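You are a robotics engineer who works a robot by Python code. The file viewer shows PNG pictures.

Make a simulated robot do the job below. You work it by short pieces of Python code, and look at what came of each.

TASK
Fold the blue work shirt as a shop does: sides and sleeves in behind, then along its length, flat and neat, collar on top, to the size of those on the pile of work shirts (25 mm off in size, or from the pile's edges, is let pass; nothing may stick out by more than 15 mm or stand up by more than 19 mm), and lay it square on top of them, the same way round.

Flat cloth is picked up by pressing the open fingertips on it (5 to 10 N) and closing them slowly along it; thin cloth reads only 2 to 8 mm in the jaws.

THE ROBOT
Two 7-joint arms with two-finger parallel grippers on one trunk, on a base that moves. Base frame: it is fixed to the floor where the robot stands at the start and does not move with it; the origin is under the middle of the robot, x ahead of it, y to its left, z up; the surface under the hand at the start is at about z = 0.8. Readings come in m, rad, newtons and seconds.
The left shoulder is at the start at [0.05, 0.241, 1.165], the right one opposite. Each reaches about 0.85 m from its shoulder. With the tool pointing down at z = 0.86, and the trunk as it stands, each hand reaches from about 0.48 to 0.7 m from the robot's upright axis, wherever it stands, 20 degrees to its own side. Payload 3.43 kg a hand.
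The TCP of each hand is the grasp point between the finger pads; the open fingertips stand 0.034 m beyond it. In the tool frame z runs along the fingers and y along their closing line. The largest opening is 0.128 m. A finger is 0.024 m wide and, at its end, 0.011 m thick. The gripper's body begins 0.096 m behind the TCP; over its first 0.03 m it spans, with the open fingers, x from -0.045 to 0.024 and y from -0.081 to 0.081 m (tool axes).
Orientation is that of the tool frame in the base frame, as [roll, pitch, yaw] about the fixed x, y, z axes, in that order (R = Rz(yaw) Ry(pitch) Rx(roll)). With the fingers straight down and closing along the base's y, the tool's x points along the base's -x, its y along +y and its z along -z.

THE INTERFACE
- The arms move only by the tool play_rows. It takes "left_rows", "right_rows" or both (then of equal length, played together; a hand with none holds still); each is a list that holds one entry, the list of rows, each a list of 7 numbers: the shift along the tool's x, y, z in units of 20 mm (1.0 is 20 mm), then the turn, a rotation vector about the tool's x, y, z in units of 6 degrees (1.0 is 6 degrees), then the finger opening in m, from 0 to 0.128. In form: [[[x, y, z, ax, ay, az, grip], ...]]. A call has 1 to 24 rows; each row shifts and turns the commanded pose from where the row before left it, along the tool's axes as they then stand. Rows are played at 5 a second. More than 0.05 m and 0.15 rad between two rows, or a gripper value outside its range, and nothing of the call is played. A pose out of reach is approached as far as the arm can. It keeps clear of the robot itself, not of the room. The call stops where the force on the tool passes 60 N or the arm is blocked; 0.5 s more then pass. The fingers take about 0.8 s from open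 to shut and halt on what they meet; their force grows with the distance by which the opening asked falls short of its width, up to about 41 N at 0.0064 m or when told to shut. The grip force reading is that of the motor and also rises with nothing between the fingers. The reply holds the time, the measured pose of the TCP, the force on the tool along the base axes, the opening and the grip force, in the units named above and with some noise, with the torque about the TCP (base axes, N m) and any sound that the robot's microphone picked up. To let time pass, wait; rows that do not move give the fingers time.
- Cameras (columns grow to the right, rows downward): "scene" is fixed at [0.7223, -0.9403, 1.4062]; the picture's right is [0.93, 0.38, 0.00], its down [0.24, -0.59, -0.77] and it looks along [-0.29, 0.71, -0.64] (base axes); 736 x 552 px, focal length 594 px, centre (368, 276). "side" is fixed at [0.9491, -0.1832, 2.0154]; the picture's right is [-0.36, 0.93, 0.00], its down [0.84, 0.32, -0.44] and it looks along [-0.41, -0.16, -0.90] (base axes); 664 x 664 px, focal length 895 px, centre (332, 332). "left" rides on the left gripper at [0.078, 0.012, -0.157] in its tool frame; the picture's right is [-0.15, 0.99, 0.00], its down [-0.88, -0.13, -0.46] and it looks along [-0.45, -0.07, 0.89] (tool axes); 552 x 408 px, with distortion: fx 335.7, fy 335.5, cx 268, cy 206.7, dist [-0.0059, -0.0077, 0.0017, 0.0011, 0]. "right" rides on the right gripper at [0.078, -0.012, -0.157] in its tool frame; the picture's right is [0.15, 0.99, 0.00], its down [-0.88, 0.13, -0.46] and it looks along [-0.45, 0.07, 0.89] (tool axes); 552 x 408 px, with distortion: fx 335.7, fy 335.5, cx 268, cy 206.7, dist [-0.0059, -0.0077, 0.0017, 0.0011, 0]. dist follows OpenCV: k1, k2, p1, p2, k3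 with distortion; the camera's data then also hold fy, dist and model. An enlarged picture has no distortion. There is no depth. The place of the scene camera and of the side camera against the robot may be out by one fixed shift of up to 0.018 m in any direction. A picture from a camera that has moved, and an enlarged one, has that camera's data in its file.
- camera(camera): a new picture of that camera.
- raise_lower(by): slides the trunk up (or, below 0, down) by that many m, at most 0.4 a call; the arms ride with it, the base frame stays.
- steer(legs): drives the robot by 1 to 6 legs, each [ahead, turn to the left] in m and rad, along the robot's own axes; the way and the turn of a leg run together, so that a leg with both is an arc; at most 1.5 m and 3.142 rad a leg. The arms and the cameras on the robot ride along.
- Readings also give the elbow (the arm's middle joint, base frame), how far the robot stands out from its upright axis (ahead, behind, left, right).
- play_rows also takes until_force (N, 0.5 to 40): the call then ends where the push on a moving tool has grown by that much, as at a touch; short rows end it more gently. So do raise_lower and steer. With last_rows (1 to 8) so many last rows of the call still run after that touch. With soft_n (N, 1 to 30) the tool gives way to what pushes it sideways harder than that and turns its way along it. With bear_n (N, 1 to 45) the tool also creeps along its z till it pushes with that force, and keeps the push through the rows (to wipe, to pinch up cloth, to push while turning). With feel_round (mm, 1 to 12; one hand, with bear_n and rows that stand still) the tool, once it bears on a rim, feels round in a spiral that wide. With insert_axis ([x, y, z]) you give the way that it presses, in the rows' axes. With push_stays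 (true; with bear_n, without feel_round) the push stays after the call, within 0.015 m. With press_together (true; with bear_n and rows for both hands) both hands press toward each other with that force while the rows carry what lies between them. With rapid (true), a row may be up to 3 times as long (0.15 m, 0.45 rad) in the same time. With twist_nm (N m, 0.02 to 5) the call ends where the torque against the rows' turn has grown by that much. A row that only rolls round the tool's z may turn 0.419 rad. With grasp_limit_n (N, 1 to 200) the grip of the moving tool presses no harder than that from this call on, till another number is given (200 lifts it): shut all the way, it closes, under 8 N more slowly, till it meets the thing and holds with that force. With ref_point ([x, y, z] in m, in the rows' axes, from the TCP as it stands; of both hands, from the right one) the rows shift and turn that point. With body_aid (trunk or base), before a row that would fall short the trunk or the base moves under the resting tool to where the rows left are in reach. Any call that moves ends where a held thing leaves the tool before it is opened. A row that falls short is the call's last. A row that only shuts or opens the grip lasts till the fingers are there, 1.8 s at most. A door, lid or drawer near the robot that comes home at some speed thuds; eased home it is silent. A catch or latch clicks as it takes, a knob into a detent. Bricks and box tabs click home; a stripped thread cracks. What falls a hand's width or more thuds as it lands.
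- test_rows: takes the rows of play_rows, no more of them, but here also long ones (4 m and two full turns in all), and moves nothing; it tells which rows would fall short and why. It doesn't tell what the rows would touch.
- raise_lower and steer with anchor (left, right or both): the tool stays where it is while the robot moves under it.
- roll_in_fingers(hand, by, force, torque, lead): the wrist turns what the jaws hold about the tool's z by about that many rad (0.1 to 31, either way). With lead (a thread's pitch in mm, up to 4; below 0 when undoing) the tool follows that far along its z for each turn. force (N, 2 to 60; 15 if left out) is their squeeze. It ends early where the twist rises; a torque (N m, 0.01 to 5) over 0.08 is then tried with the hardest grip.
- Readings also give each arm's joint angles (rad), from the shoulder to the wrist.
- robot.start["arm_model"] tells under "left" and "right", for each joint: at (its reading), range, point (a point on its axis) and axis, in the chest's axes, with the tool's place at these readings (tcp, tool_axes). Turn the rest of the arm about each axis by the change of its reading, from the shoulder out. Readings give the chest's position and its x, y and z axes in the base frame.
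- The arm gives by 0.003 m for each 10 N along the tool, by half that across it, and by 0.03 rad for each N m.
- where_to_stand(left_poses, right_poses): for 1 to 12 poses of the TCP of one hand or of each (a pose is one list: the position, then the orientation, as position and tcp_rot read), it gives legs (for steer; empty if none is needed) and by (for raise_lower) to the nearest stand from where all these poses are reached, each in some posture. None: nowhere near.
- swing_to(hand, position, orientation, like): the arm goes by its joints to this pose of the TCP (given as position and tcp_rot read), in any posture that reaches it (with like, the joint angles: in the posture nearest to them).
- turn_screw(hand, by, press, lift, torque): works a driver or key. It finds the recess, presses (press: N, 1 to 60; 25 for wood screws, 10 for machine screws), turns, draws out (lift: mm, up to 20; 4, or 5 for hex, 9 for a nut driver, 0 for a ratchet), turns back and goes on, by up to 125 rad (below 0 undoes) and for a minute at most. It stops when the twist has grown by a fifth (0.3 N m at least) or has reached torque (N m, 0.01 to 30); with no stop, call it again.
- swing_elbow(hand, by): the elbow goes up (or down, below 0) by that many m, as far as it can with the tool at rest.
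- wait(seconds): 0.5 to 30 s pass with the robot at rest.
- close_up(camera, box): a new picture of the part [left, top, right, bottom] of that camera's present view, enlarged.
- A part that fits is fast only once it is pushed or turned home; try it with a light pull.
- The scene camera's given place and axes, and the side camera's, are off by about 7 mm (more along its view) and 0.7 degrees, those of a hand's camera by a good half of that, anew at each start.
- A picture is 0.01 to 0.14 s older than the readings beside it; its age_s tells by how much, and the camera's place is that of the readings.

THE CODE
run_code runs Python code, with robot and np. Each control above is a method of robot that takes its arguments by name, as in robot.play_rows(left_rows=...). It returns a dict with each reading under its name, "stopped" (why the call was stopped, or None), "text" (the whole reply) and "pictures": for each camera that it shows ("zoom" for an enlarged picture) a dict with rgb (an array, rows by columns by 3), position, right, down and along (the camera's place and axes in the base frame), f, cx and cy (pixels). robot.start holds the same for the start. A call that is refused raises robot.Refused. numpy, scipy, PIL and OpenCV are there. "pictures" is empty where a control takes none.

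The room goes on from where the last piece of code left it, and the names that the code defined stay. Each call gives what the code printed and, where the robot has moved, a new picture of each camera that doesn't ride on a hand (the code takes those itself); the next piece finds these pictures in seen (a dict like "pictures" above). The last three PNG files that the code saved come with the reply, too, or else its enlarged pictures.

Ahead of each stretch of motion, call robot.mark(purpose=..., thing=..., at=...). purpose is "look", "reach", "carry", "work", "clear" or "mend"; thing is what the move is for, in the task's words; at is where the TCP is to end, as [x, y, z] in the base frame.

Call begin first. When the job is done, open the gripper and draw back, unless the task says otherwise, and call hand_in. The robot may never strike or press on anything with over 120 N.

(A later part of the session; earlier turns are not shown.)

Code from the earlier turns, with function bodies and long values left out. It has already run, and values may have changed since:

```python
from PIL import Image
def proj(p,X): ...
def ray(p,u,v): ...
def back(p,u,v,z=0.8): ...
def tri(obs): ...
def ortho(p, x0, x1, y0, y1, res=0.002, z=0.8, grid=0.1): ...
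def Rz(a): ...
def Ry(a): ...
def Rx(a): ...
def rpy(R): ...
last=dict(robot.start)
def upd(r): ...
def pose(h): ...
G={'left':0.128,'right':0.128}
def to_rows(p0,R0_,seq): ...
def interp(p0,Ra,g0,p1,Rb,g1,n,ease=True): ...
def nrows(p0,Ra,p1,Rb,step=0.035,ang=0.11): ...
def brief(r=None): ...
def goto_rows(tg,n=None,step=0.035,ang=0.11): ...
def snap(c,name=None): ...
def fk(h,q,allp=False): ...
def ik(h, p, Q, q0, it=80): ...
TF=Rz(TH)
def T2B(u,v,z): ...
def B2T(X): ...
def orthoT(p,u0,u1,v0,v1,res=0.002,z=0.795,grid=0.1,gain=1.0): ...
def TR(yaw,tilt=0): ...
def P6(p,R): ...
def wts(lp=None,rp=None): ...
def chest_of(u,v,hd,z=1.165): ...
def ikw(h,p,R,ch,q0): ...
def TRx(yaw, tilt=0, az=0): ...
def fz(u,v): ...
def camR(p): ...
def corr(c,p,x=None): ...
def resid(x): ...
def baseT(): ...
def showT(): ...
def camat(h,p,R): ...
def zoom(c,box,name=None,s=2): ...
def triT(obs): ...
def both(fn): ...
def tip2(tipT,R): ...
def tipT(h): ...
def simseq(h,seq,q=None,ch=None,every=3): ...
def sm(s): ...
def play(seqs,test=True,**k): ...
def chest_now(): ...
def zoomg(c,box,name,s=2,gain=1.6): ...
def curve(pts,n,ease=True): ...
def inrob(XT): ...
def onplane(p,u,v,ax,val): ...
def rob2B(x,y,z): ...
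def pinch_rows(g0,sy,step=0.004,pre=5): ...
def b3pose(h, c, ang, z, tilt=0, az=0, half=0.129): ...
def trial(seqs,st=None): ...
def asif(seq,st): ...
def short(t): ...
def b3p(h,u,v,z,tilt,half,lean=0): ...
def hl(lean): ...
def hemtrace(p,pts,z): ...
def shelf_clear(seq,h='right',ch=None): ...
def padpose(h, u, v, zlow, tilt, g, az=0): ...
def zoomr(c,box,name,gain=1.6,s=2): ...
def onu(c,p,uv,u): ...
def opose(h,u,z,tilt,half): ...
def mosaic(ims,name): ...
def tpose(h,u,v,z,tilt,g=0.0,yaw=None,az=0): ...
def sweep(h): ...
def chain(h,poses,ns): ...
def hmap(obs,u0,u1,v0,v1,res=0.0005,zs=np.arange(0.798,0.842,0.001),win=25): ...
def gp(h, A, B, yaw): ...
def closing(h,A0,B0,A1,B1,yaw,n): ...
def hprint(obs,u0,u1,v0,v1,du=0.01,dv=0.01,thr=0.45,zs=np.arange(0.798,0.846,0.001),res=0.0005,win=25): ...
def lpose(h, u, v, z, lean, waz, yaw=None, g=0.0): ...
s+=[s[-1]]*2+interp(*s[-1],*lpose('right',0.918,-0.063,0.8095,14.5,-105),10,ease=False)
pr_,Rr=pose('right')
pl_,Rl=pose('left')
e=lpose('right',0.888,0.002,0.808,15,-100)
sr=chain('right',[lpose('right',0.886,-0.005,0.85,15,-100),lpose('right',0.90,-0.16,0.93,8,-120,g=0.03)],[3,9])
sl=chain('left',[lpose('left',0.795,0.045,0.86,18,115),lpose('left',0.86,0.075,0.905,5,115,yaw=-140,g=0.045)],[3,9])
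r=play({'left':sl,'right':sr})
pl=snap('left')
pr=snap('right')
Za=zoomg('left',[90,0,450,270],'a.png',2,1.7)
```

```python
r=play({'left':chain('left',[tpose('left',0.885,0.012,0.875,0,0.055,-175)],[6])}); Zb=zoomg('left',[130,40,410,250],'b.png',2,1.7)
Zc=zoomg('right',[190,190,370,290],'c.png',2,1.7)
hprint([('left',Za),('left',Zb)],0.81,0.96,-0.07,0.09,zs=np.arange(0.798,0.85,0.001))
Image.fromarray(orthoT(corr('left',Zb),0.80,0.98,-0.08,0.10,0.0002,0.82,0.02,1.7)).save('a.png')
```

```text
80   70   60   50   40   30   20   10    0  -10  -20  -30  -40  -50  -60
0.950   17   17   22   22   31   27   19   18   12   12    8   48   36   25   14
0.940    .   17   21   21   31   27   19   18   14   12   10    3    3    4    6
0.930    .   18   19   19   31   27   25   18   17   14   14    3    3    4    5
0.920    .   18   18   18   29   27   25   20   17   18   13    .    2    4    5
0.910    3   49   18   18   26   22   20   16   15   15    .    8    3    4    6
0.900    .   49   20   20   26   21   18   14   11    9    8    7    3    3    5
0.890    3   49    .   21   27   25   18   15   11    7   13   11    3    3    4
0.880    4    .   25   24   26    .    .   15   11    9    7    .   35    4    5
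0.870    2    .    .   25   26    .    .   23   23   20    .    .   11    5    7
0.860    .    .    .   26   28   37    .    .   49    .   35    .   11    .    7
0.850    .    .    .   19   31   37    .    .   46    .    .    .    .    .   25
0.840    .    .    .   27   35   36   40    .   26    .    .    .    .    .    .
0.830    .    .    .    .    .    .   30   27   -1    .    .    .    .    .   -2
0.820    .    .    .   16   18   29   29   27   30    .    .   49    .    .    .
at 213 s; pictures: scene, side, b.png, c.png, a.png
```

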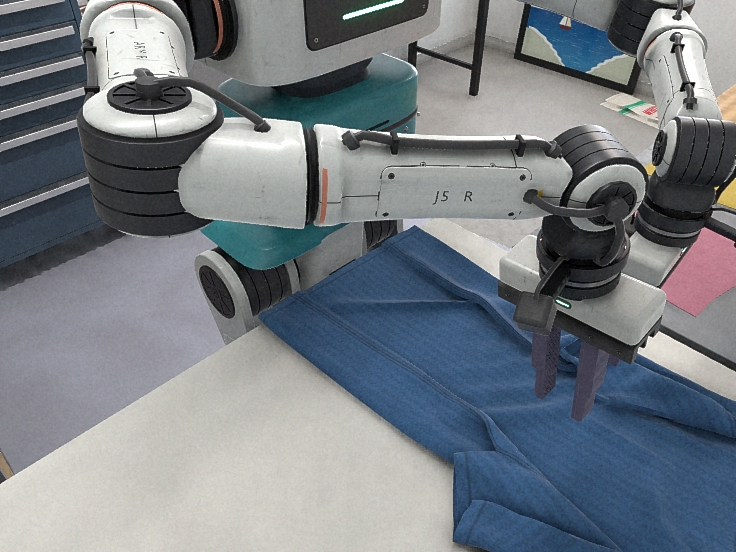

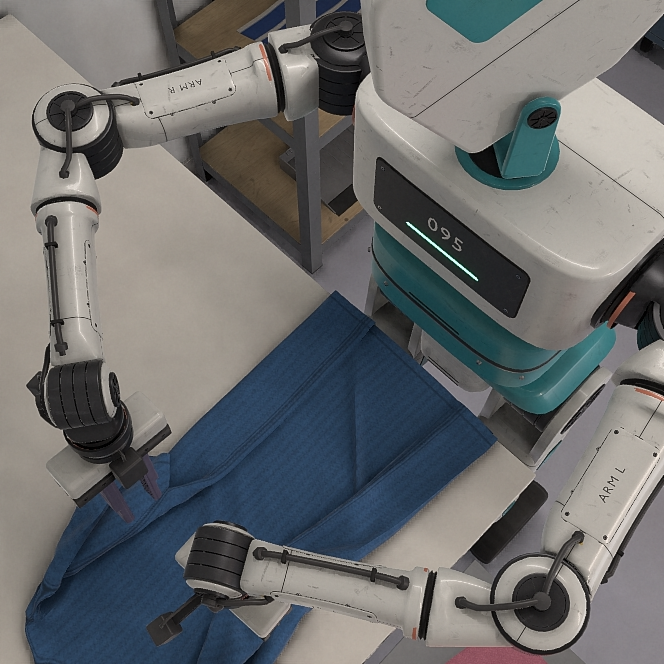

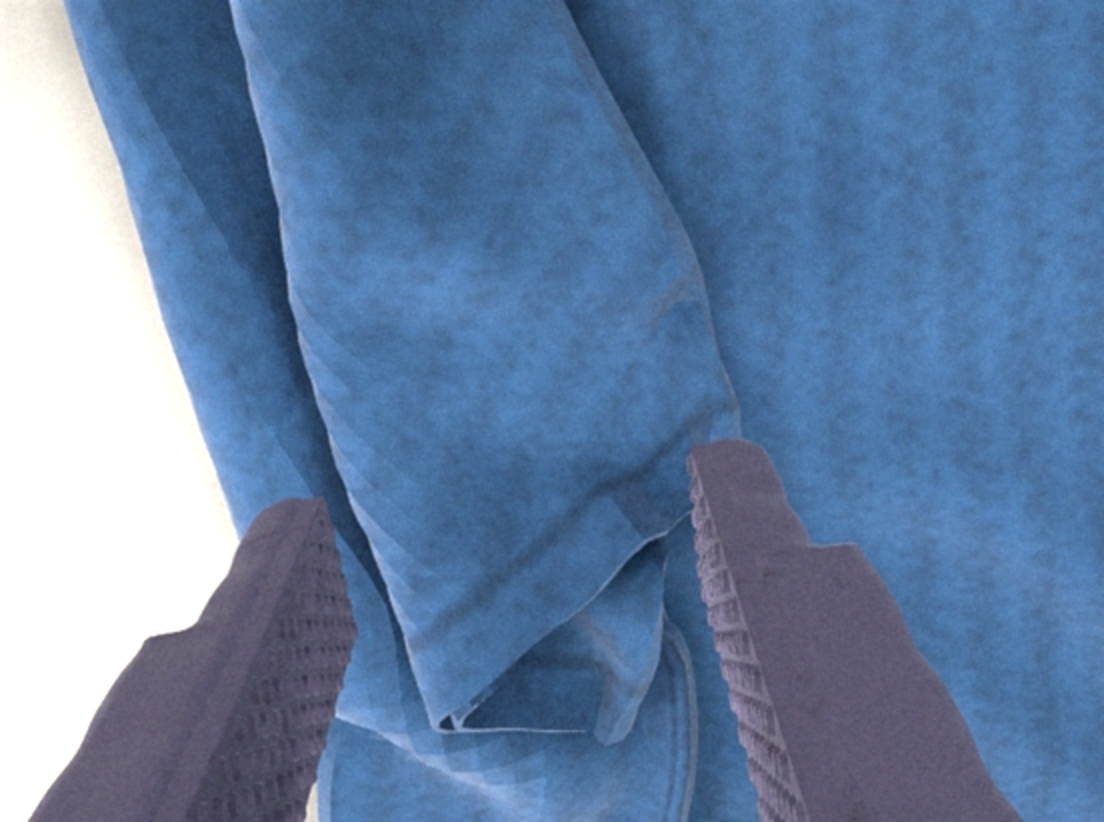

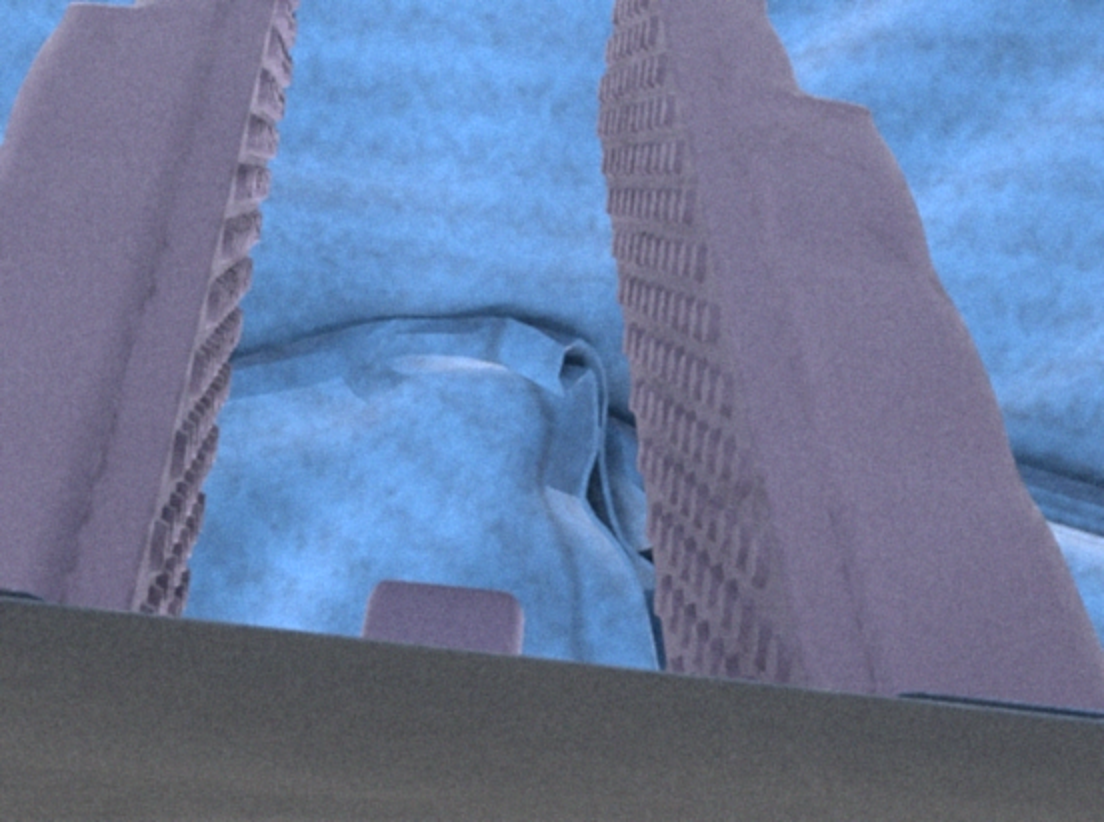

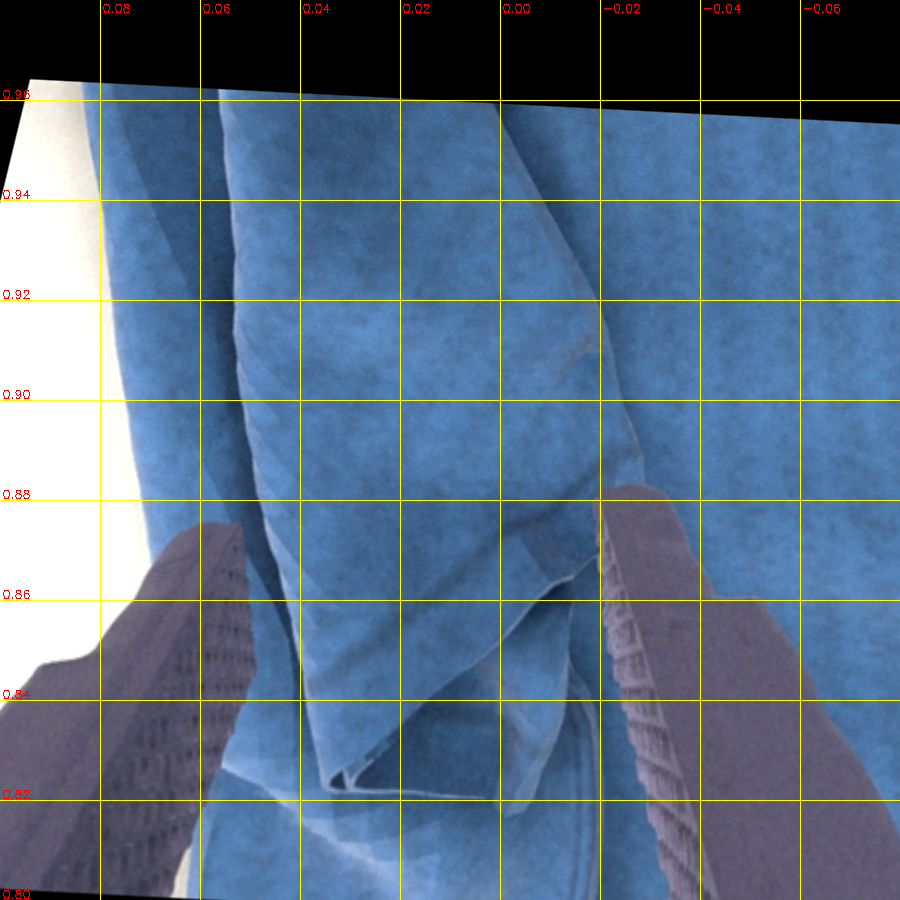

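```python
A=np.array([0.896,-0.036,0.8075]);B=np.array([0.890,-0.002,0.8068])
g0=gp('left',A,B,-170); up=(g0[0]+[0,0,0.022],g0[1],g0[2])
robot.mark(purpose='mend',thing='left sleeve of the blue work shirt',at=g0[0].tolist())
s=chain('left',[up,g0],[4,3])
A1=np.array([0.8935,-0.021,0.8072]);B1=np.array([0.8903,-0.004,0.8068])
s+=[s[-1]]+closing('left',A,B,A1,B1,-170,4)
r=play({'left':s}); showT()
Z1=zoomg('left',[190,110,370,245],'a.png',s=2,gain=1.7)
```

```text
t 215.6 stopped None base (np.float64(0.36), np.float64(-0.05), np.float64(-0.1)) chest z 1.2273 out [0.63, 0.28, 0.34, 0.44]
  left [ 0.8919 -0.0132  0.8423] z [ 0.01 -0.02 -1.  ] y [ 0.18 -0.98  0.02] F [-1.2  0.1  3.9] w 0.0162 gf 0.0 el [0.71 0.22 1.14] q [ 1.3   0.16 -1.63  1.1   1.38 -1.34 -1.99]
  right [ 0.8966 -0.1651  0.9629] z [ 0.08  0.13 -0.99] y [-1.    0.   -0.08] F [0.  0.4 0.8] w 0.031 gf 0.2 el [ 0.69 -0.43  1.23] q [ 1.58  0.52 -1.69  1.48  1.6  -1.31 -0.62]
at 216 s; pictures: scene, side, a.png
```

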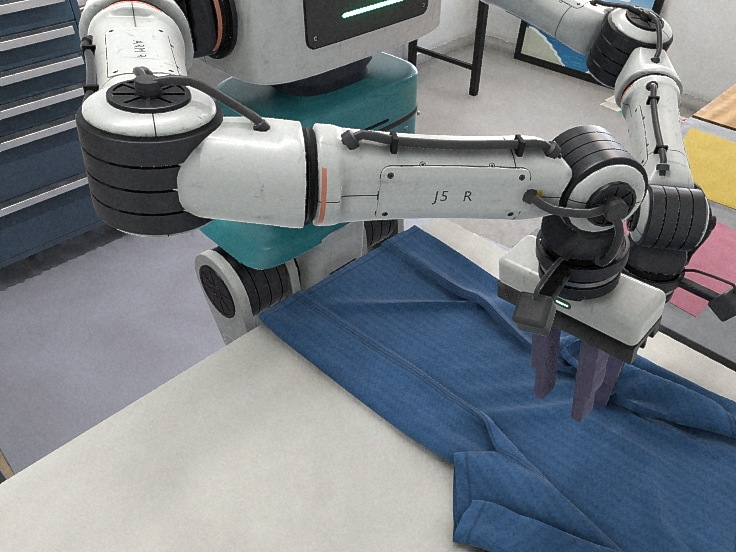

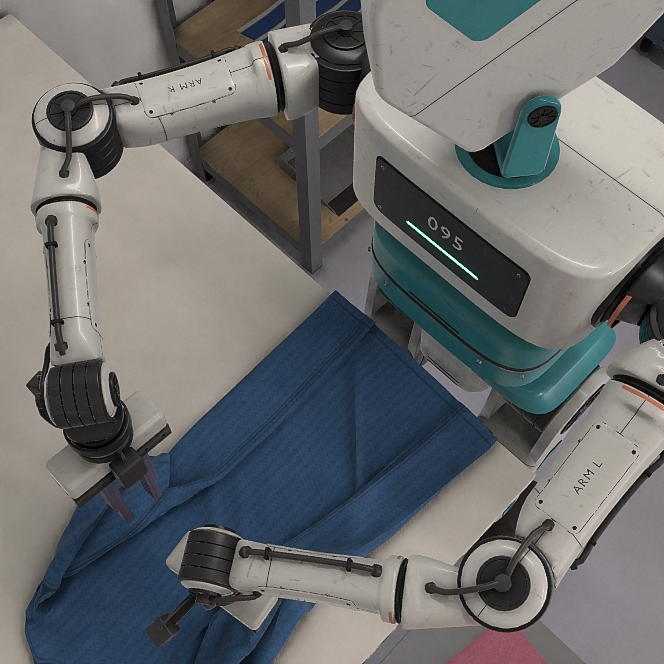

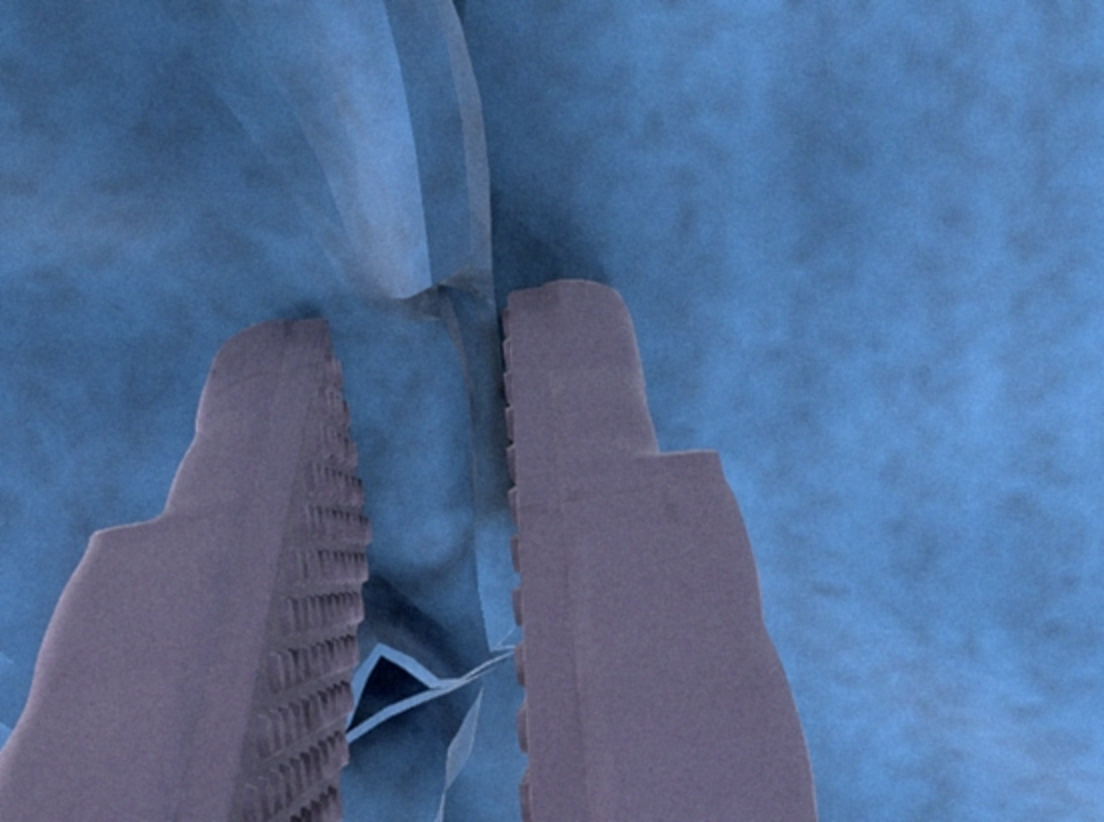

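```python
p,R,g=gp('left',A1+[-0.001,0.006,0.0005],B1+[-0.0005,0.002,0.0005],-170)
s=[(p,R,0.012),(p,R,0.0),(p,R,0.0),(p,R,0.0)]
r=play({'left':s}); print(last['left_grip_width'],last['left_grasp_force'])
sl=chain('left',[tpose('left',0.905,-0.02,0.865,0,0.0,-162)],[5])
sr=chain('right',[lpose('right',0.87,-0.29,0.92,0,-120,yaw=62,g=0.04)],[5])
r=play({'left':sl,'right':sr}); showT()
Z3=zoomg('left',[130,60,410,300],'b.png',s=2.0,gain=1.8)
Z4=zoomg('scene',[500,270,736,470],'c.png',s=1.3,gain=1.5)
ZRb=robot.close_up(camera='right',box=[90,0,450,270])['pictures']['zoom']
```

```text
0.0025 38.8
t 218.6 stopped None base (np.float64(0.36), np.float64(-0.05), np.float64(-0.1)) chest z 1.2266 out [0.64, 0.28, 0.32, 0.51]
  left [ 0.9049 -0.0196  0.8975] z [-0.01 -0.   -1.  ] y [ 0.31 -0.95 -0.  ] F [-1.9  1.6 -0.5] w 0.0025 gf 39.0 el [0.71 0.21 1.17] q [ 1.4   0.12 -1.6   1.05  1.46 -1.44 -1.89]
  right [ 0.8704 -0.2898  0.9543] z [-0. -0. -1.] y [-0.88  0.47  0.  ] F [-0.9  0.1  0.9] w 0.0391 gf 0.1 el [ 0.65 -0.49  1.23] q [ 1.61  0.76 -1.74  1.57  1.6  -1.43 -0.27]
at 219 s; pictures: scene, side, b.png, c.png
```

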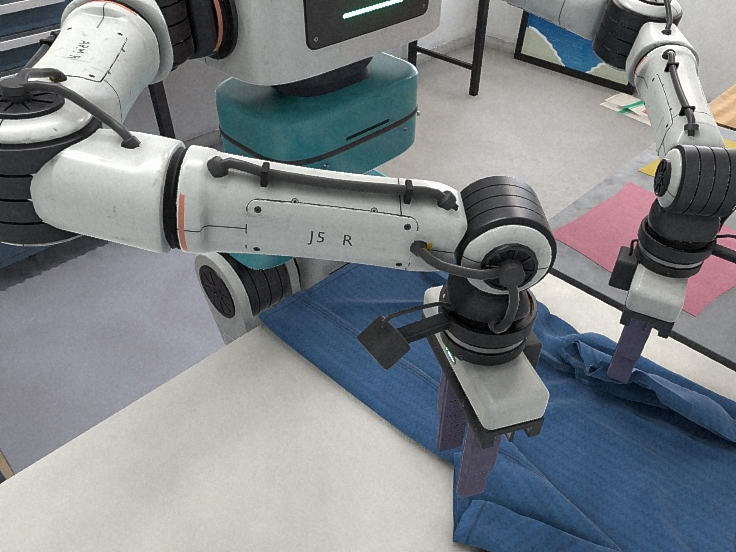

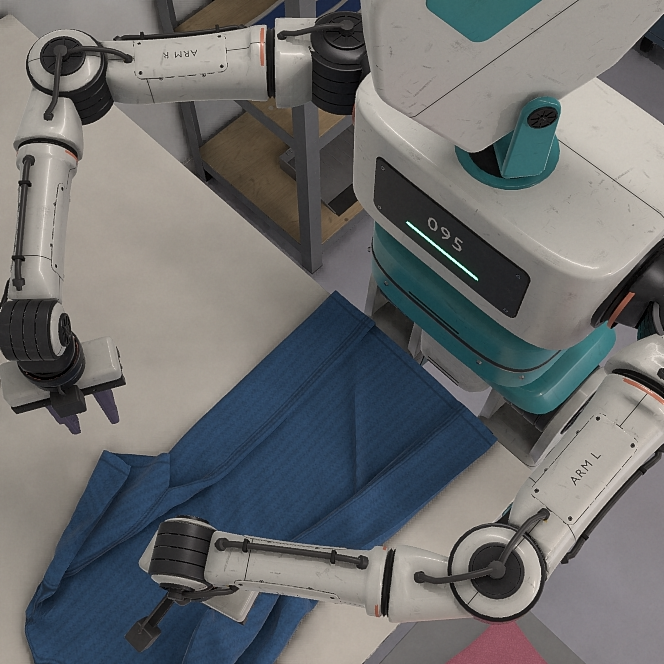

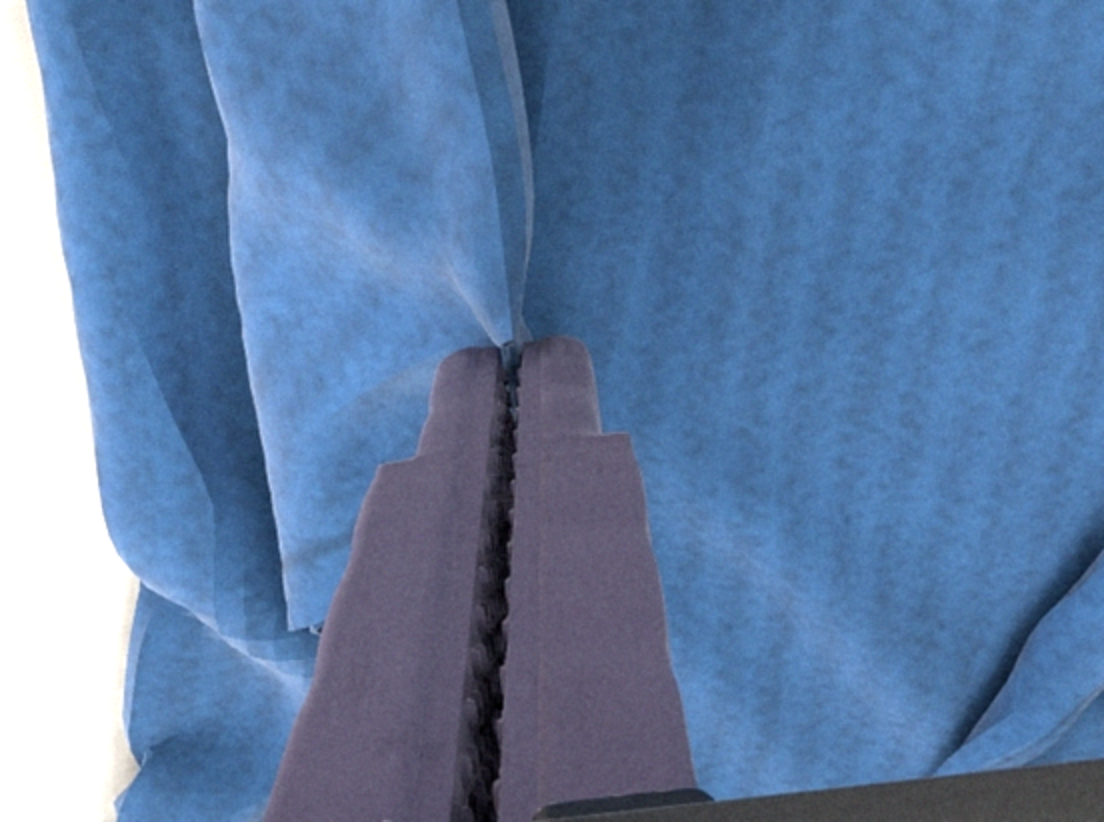

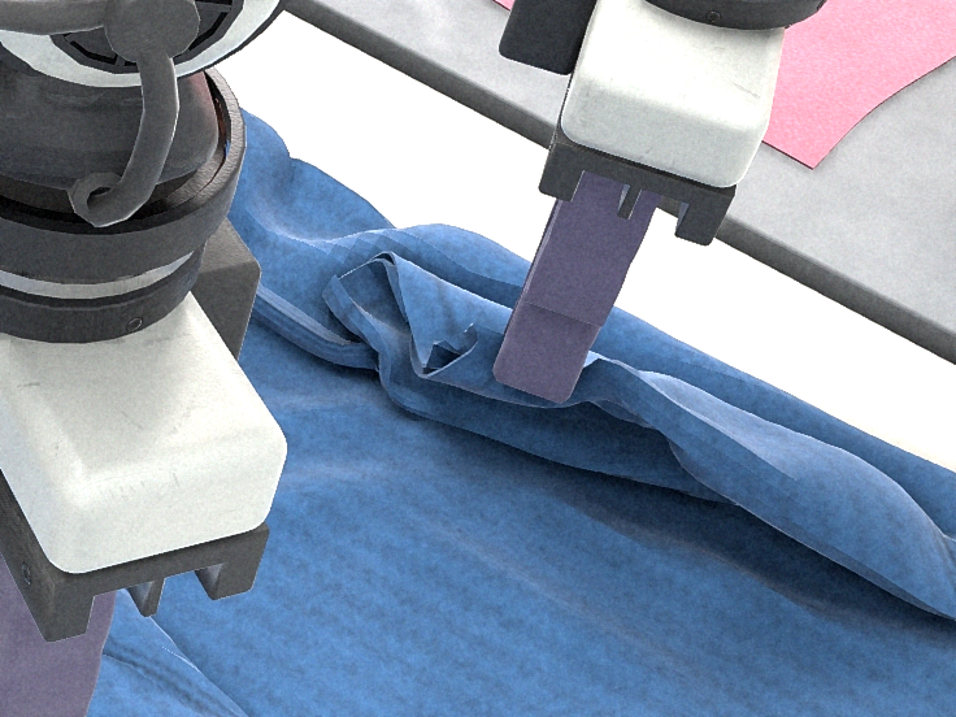

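```python
ps=snap('side')
a=orthoT(corr('right',pr),0.70,1.20,-0.33,0.12,0.0006,0.805,0.05,1.8)
c=orthoT(corr('side',ps),0.42,1.20,-0.36,0.16,0.00094,0.808,0.05,2.0)
mosaic([a,c],'a.png')
```

```text
at 219 s; pictures: a.png
```

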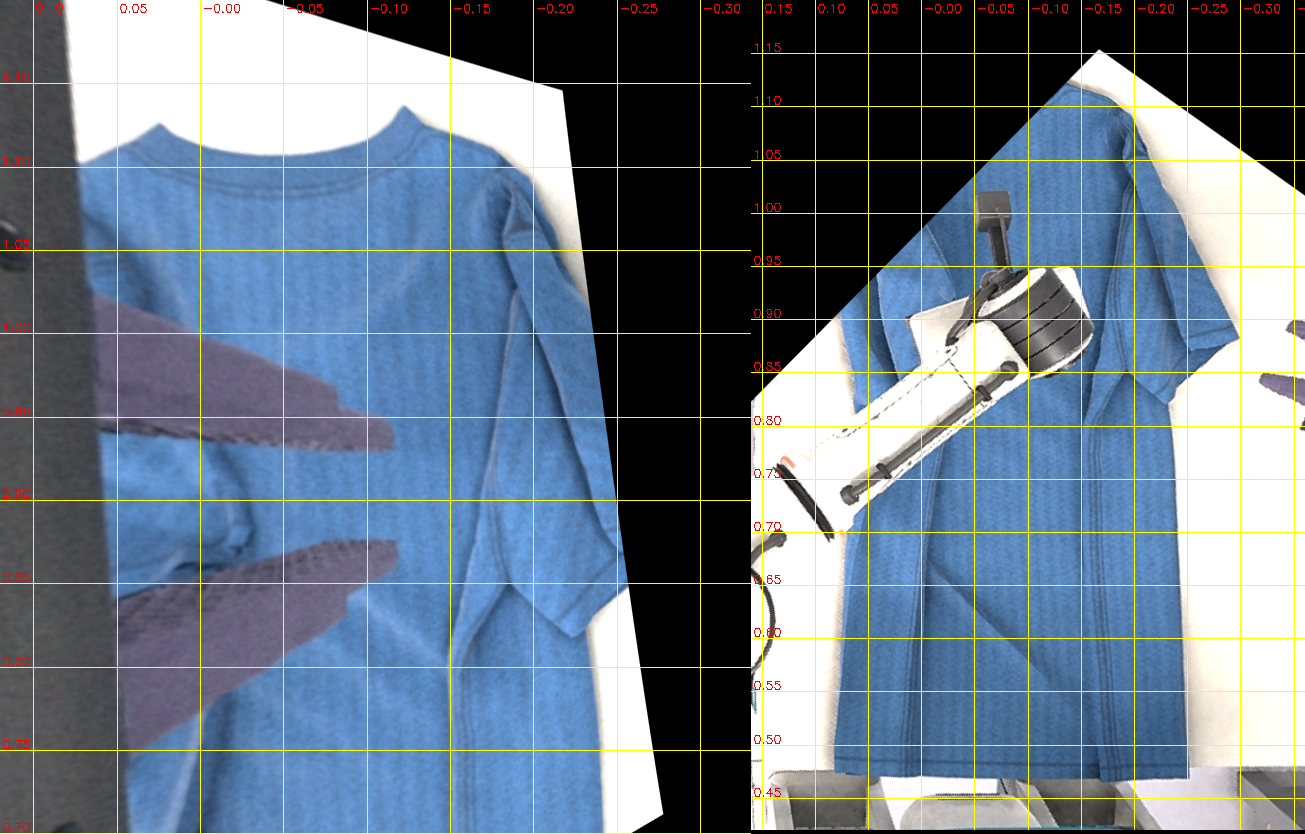

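```python
e=tpose('left',0.968,-0.116,0.822,15,0,-125,-30)
robot.mark(purpose='mend',thing='left sleeve of the blue work shirt',at=e[0].tolist())
pts=[(0.905,-0.02,0.865,0,-162),(0.93,-0.045,0.895,6,-150),(0.955,-0.085,0.885,12,-135),(0.966,-0.108,0.85,15,-127),(0.968,-0.116,0.822,15,-125)]
sl=[tpose('left',u,v,z,t,0,y,-30) for u,v,z,t,y in curve(pts,12)]
r=play({'left':sl}); showT()
pl=snap('left'); ps=snap('side')
Z3=zoomg('left',[0,0,552,300],'b.png',s=2.4,gain=1.7)
Z4=zoomg('scene',[480,290,736,552],'c.png',s=1.5,gain=1.6)
```

```text
t 222.0 stopped None base (np.float64(0.36), np.float64(-0.05), np.float64(-0.1)) chest z 1.2266 out [0.64, 0.28, 0.3, 0.51]
  left [ 0.961  -0.1107  0.8553] z [ 0.23 -0.12 -0.97] y [ 0.79 -0.56  0.26] F [-3.7  1.7  0.8] w 0.0025 gf 38.7 el [0.7  0.13 1.14] q [ 1.29 -0.14 -1.56  0.71  1.25 -1.15 -1.29]
  right [ 0.8705 -0.2898  0.9544] z [-0.   -0.01 -1.  ] y [-0.88  0.47 -0.  ] F [-1.  -0.2  1.1] w 0.0391 gf 0.1 el [ 0.65 -0.49  1.23] q [ 1.61  0.76 -1.74  1.57  1.6  -1.43 -0.27]
at 222 s; pictures: scene, side, b.png, c.png
```

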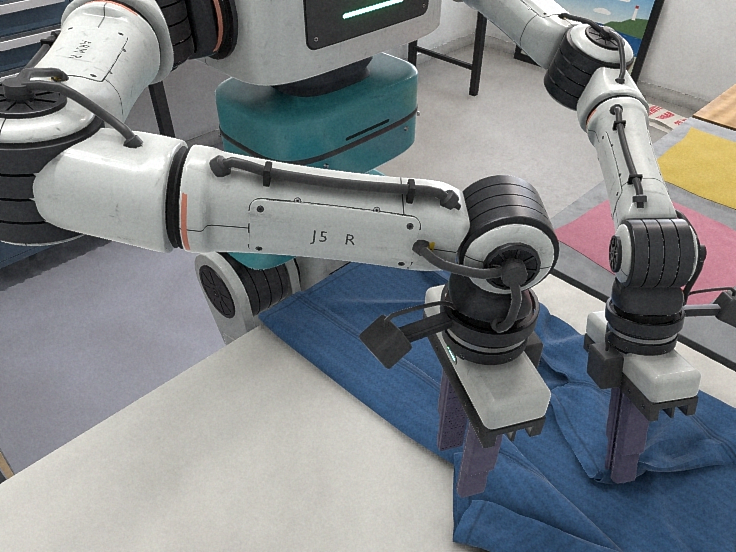

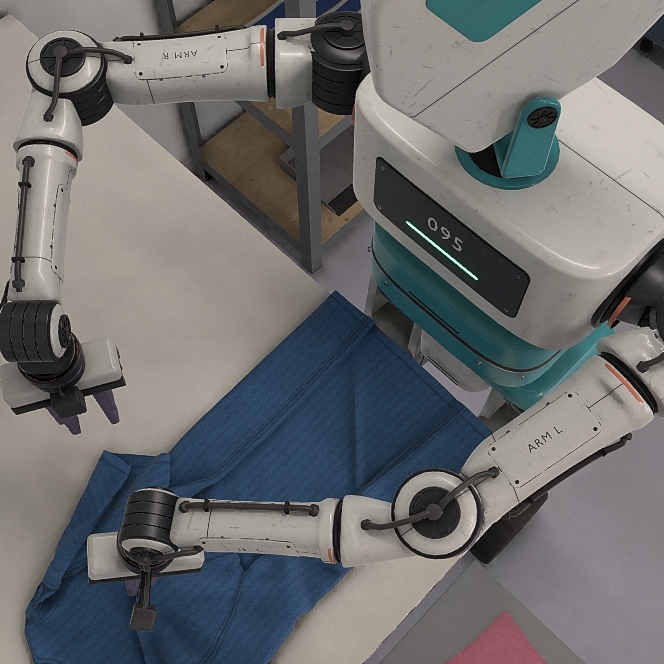

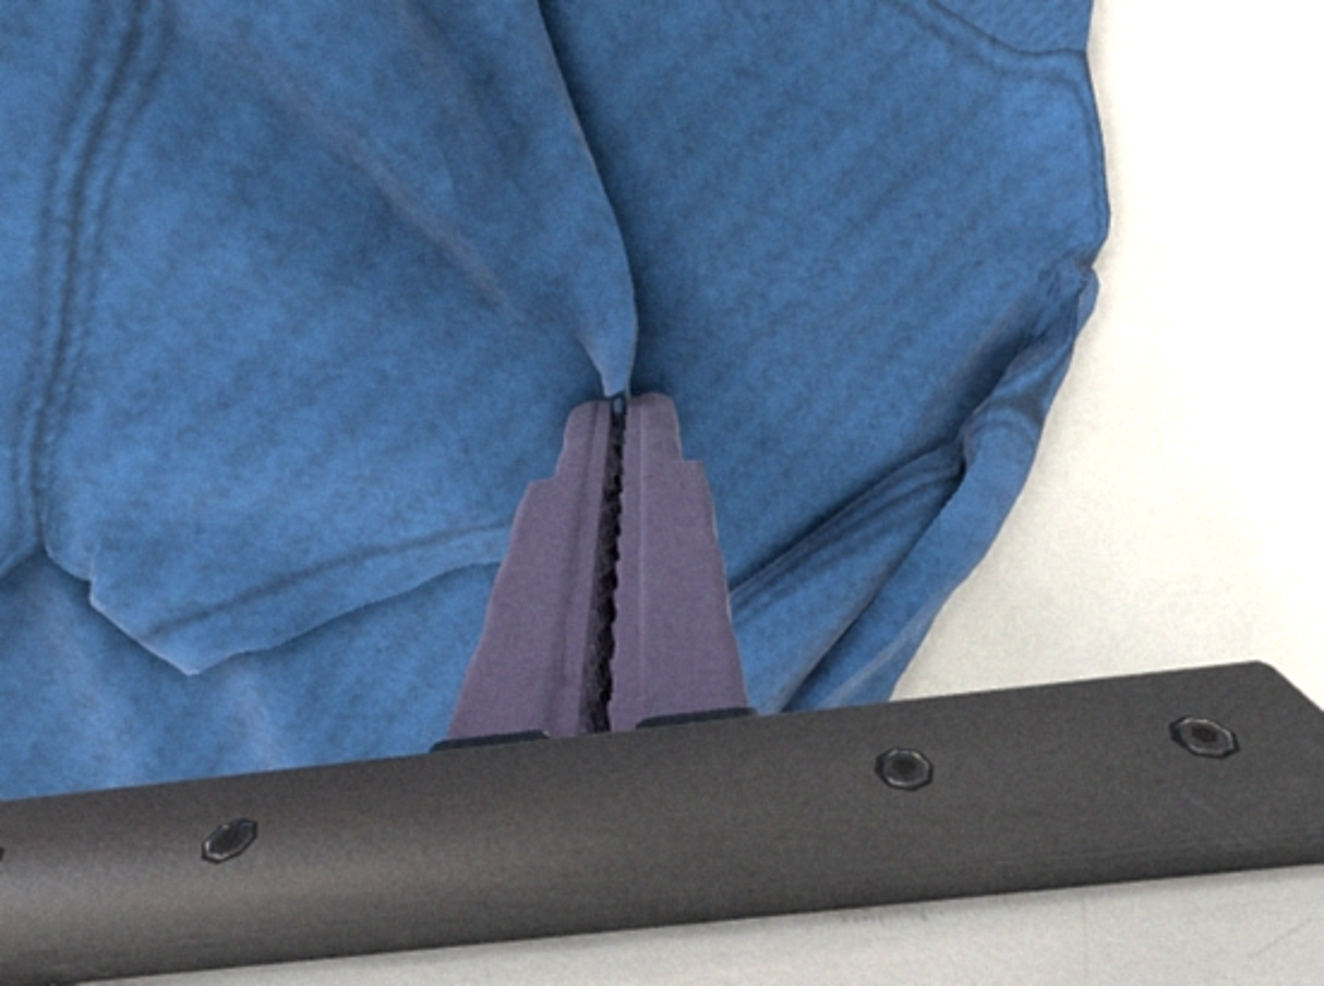

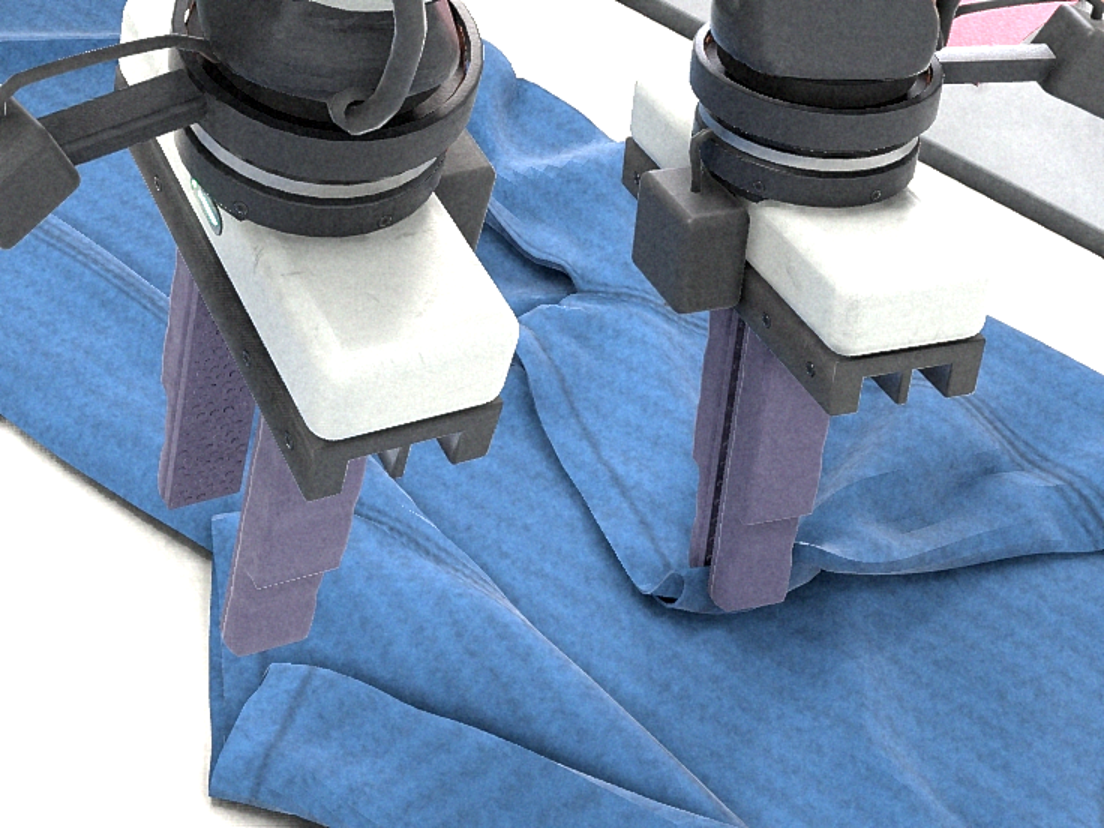

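```python
pc=snap('scene')
a=orthoT(corr('left',pl),0.70,1.20,-0.25,0.16,0.0006,0.808,0.05,1.8)
b=orthoT(corr('scene',pc),0.70,1.20,-0.25,0.16,0.0006,0.814,0.05,1.8)
c=orthoT(corr('side',ps),0.70,1.20,-0.25,0.16,0.0006,0.808,0.05,2.0)
mosaic([a,b,c],'a.png')
```

```text
at 222 s; pictures: none, as the robot has not moved
```

View a.png

```text
The path a.png is not an absolute path, it should start with `/`. Maybe you meant /a.png?
```

```python
import os; print(os.getcwd(),a.shape)
Image.fromarray(np.hstack([a,b,c])).resize((1536,625),Image.LANCZOS).save('d.png')
```

```text
/workdir/runs/start0 (834, 684, 3)
at 222 s; pictures: d.png
```

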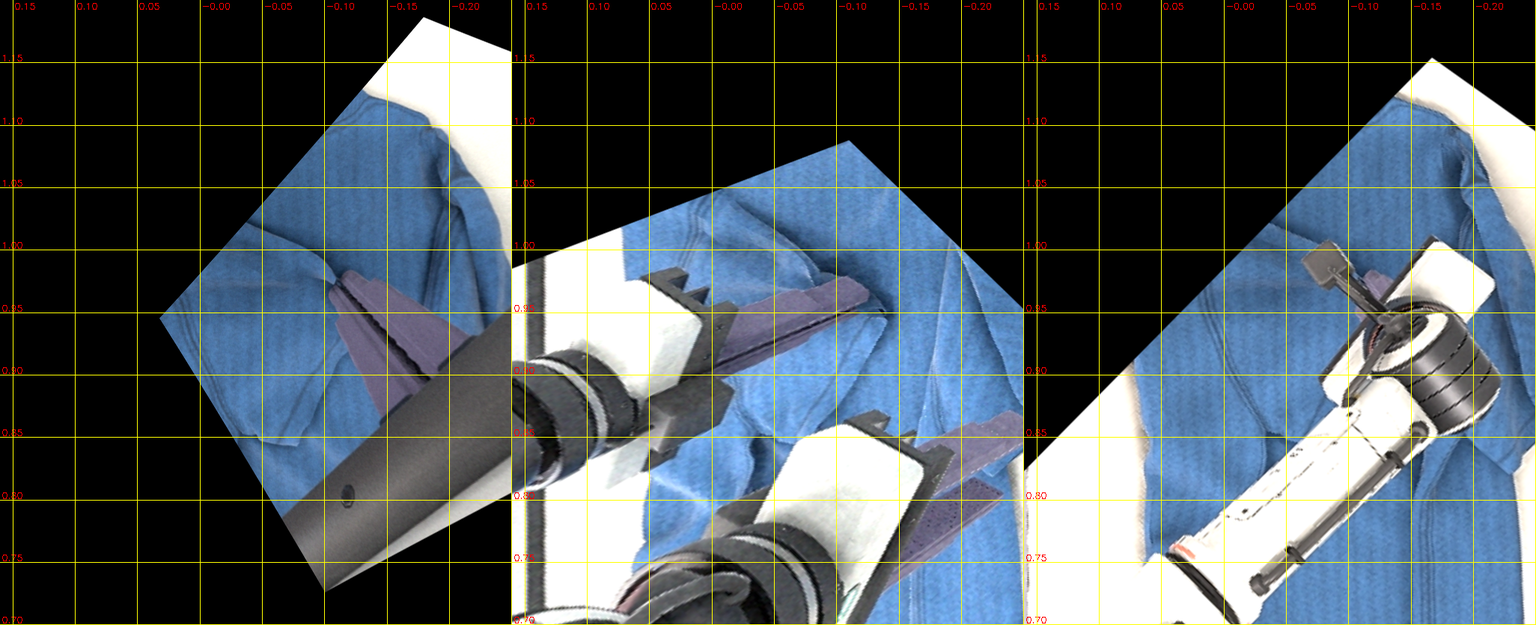

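```python
e=tpose('left',0.982,-0.114,0.817,16,0,-122,-30)
s=chain('left',[e],[3]); p,R,_=s[-1]
s+=[(p,R,0.02),(p,R,0.024),(p+[0,0,0.003],R,0.024)]
up=tpose('left',0.975,-0.108,0.87,14,0.024,-120,-30)
bk=tpose('left',0.95,0.075,0.94,5,0.03,-90,0)
s+=interp(*s[-1],*up,3)+interp(*up,*bk,9)
sr=[(*pose('right'),G['right'])]*9
sr+=interp(*sr[-1],*tpose('right',0.885,-0.255,0.875,0,0.045,20),9)
robot.mark(purpose='mend',thing='left sleeve of the blue work shirt',at=bk[0].tolist())
r=play({'left':s,'right':sr}); showT()
pl=snap('left'); ps=snap('side')
ZRc=zoomg('right',[130,40,410,250],'b.png',2,1.7)
a=orthoT(corr('left',pl),0.70,1.20,-0.20,0.16,0.0006,0.81,0.05,1.8)
c=orthoT(corr('side',ps),0.42,1.20,-0.36,0.16,0.00094,0.808,0.05,2.0)
mosaic([a,c],'a.png')
```

```text
t 226.5 stopped None base (np.float64(0.36), np.float64(-0.05), np.float64(-0.1)) chest z 1.2323 out [0.64, 0.28, 0.39, 0.48]
  left [0.9472 0.0753 0.9731] z [ 0.09  0.   -1.  ] y [1.   0.   0.09] F [-4.2  2.6 -1. ] w 0.0304 gf 0.0 el [0.71 0.28 1.21] q [ 1.48  0.35 -1.49  1.17  1.41 -1.52 -0.75]
  right [ 0.8849 -0.2555  0.9084] z [-0.  0. -1.] y [-0.34  0.94  0.  ] F [ 0.4 -0.5 -0.4] w 0.045 gf 0.0 el [ 0.67 -0.46  1.21] q [ 1.51  0.63 -1.76  1.45  1.55 -1.34  0.48]
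at 227 s; pictures: scene, side, b.png, a.png
```

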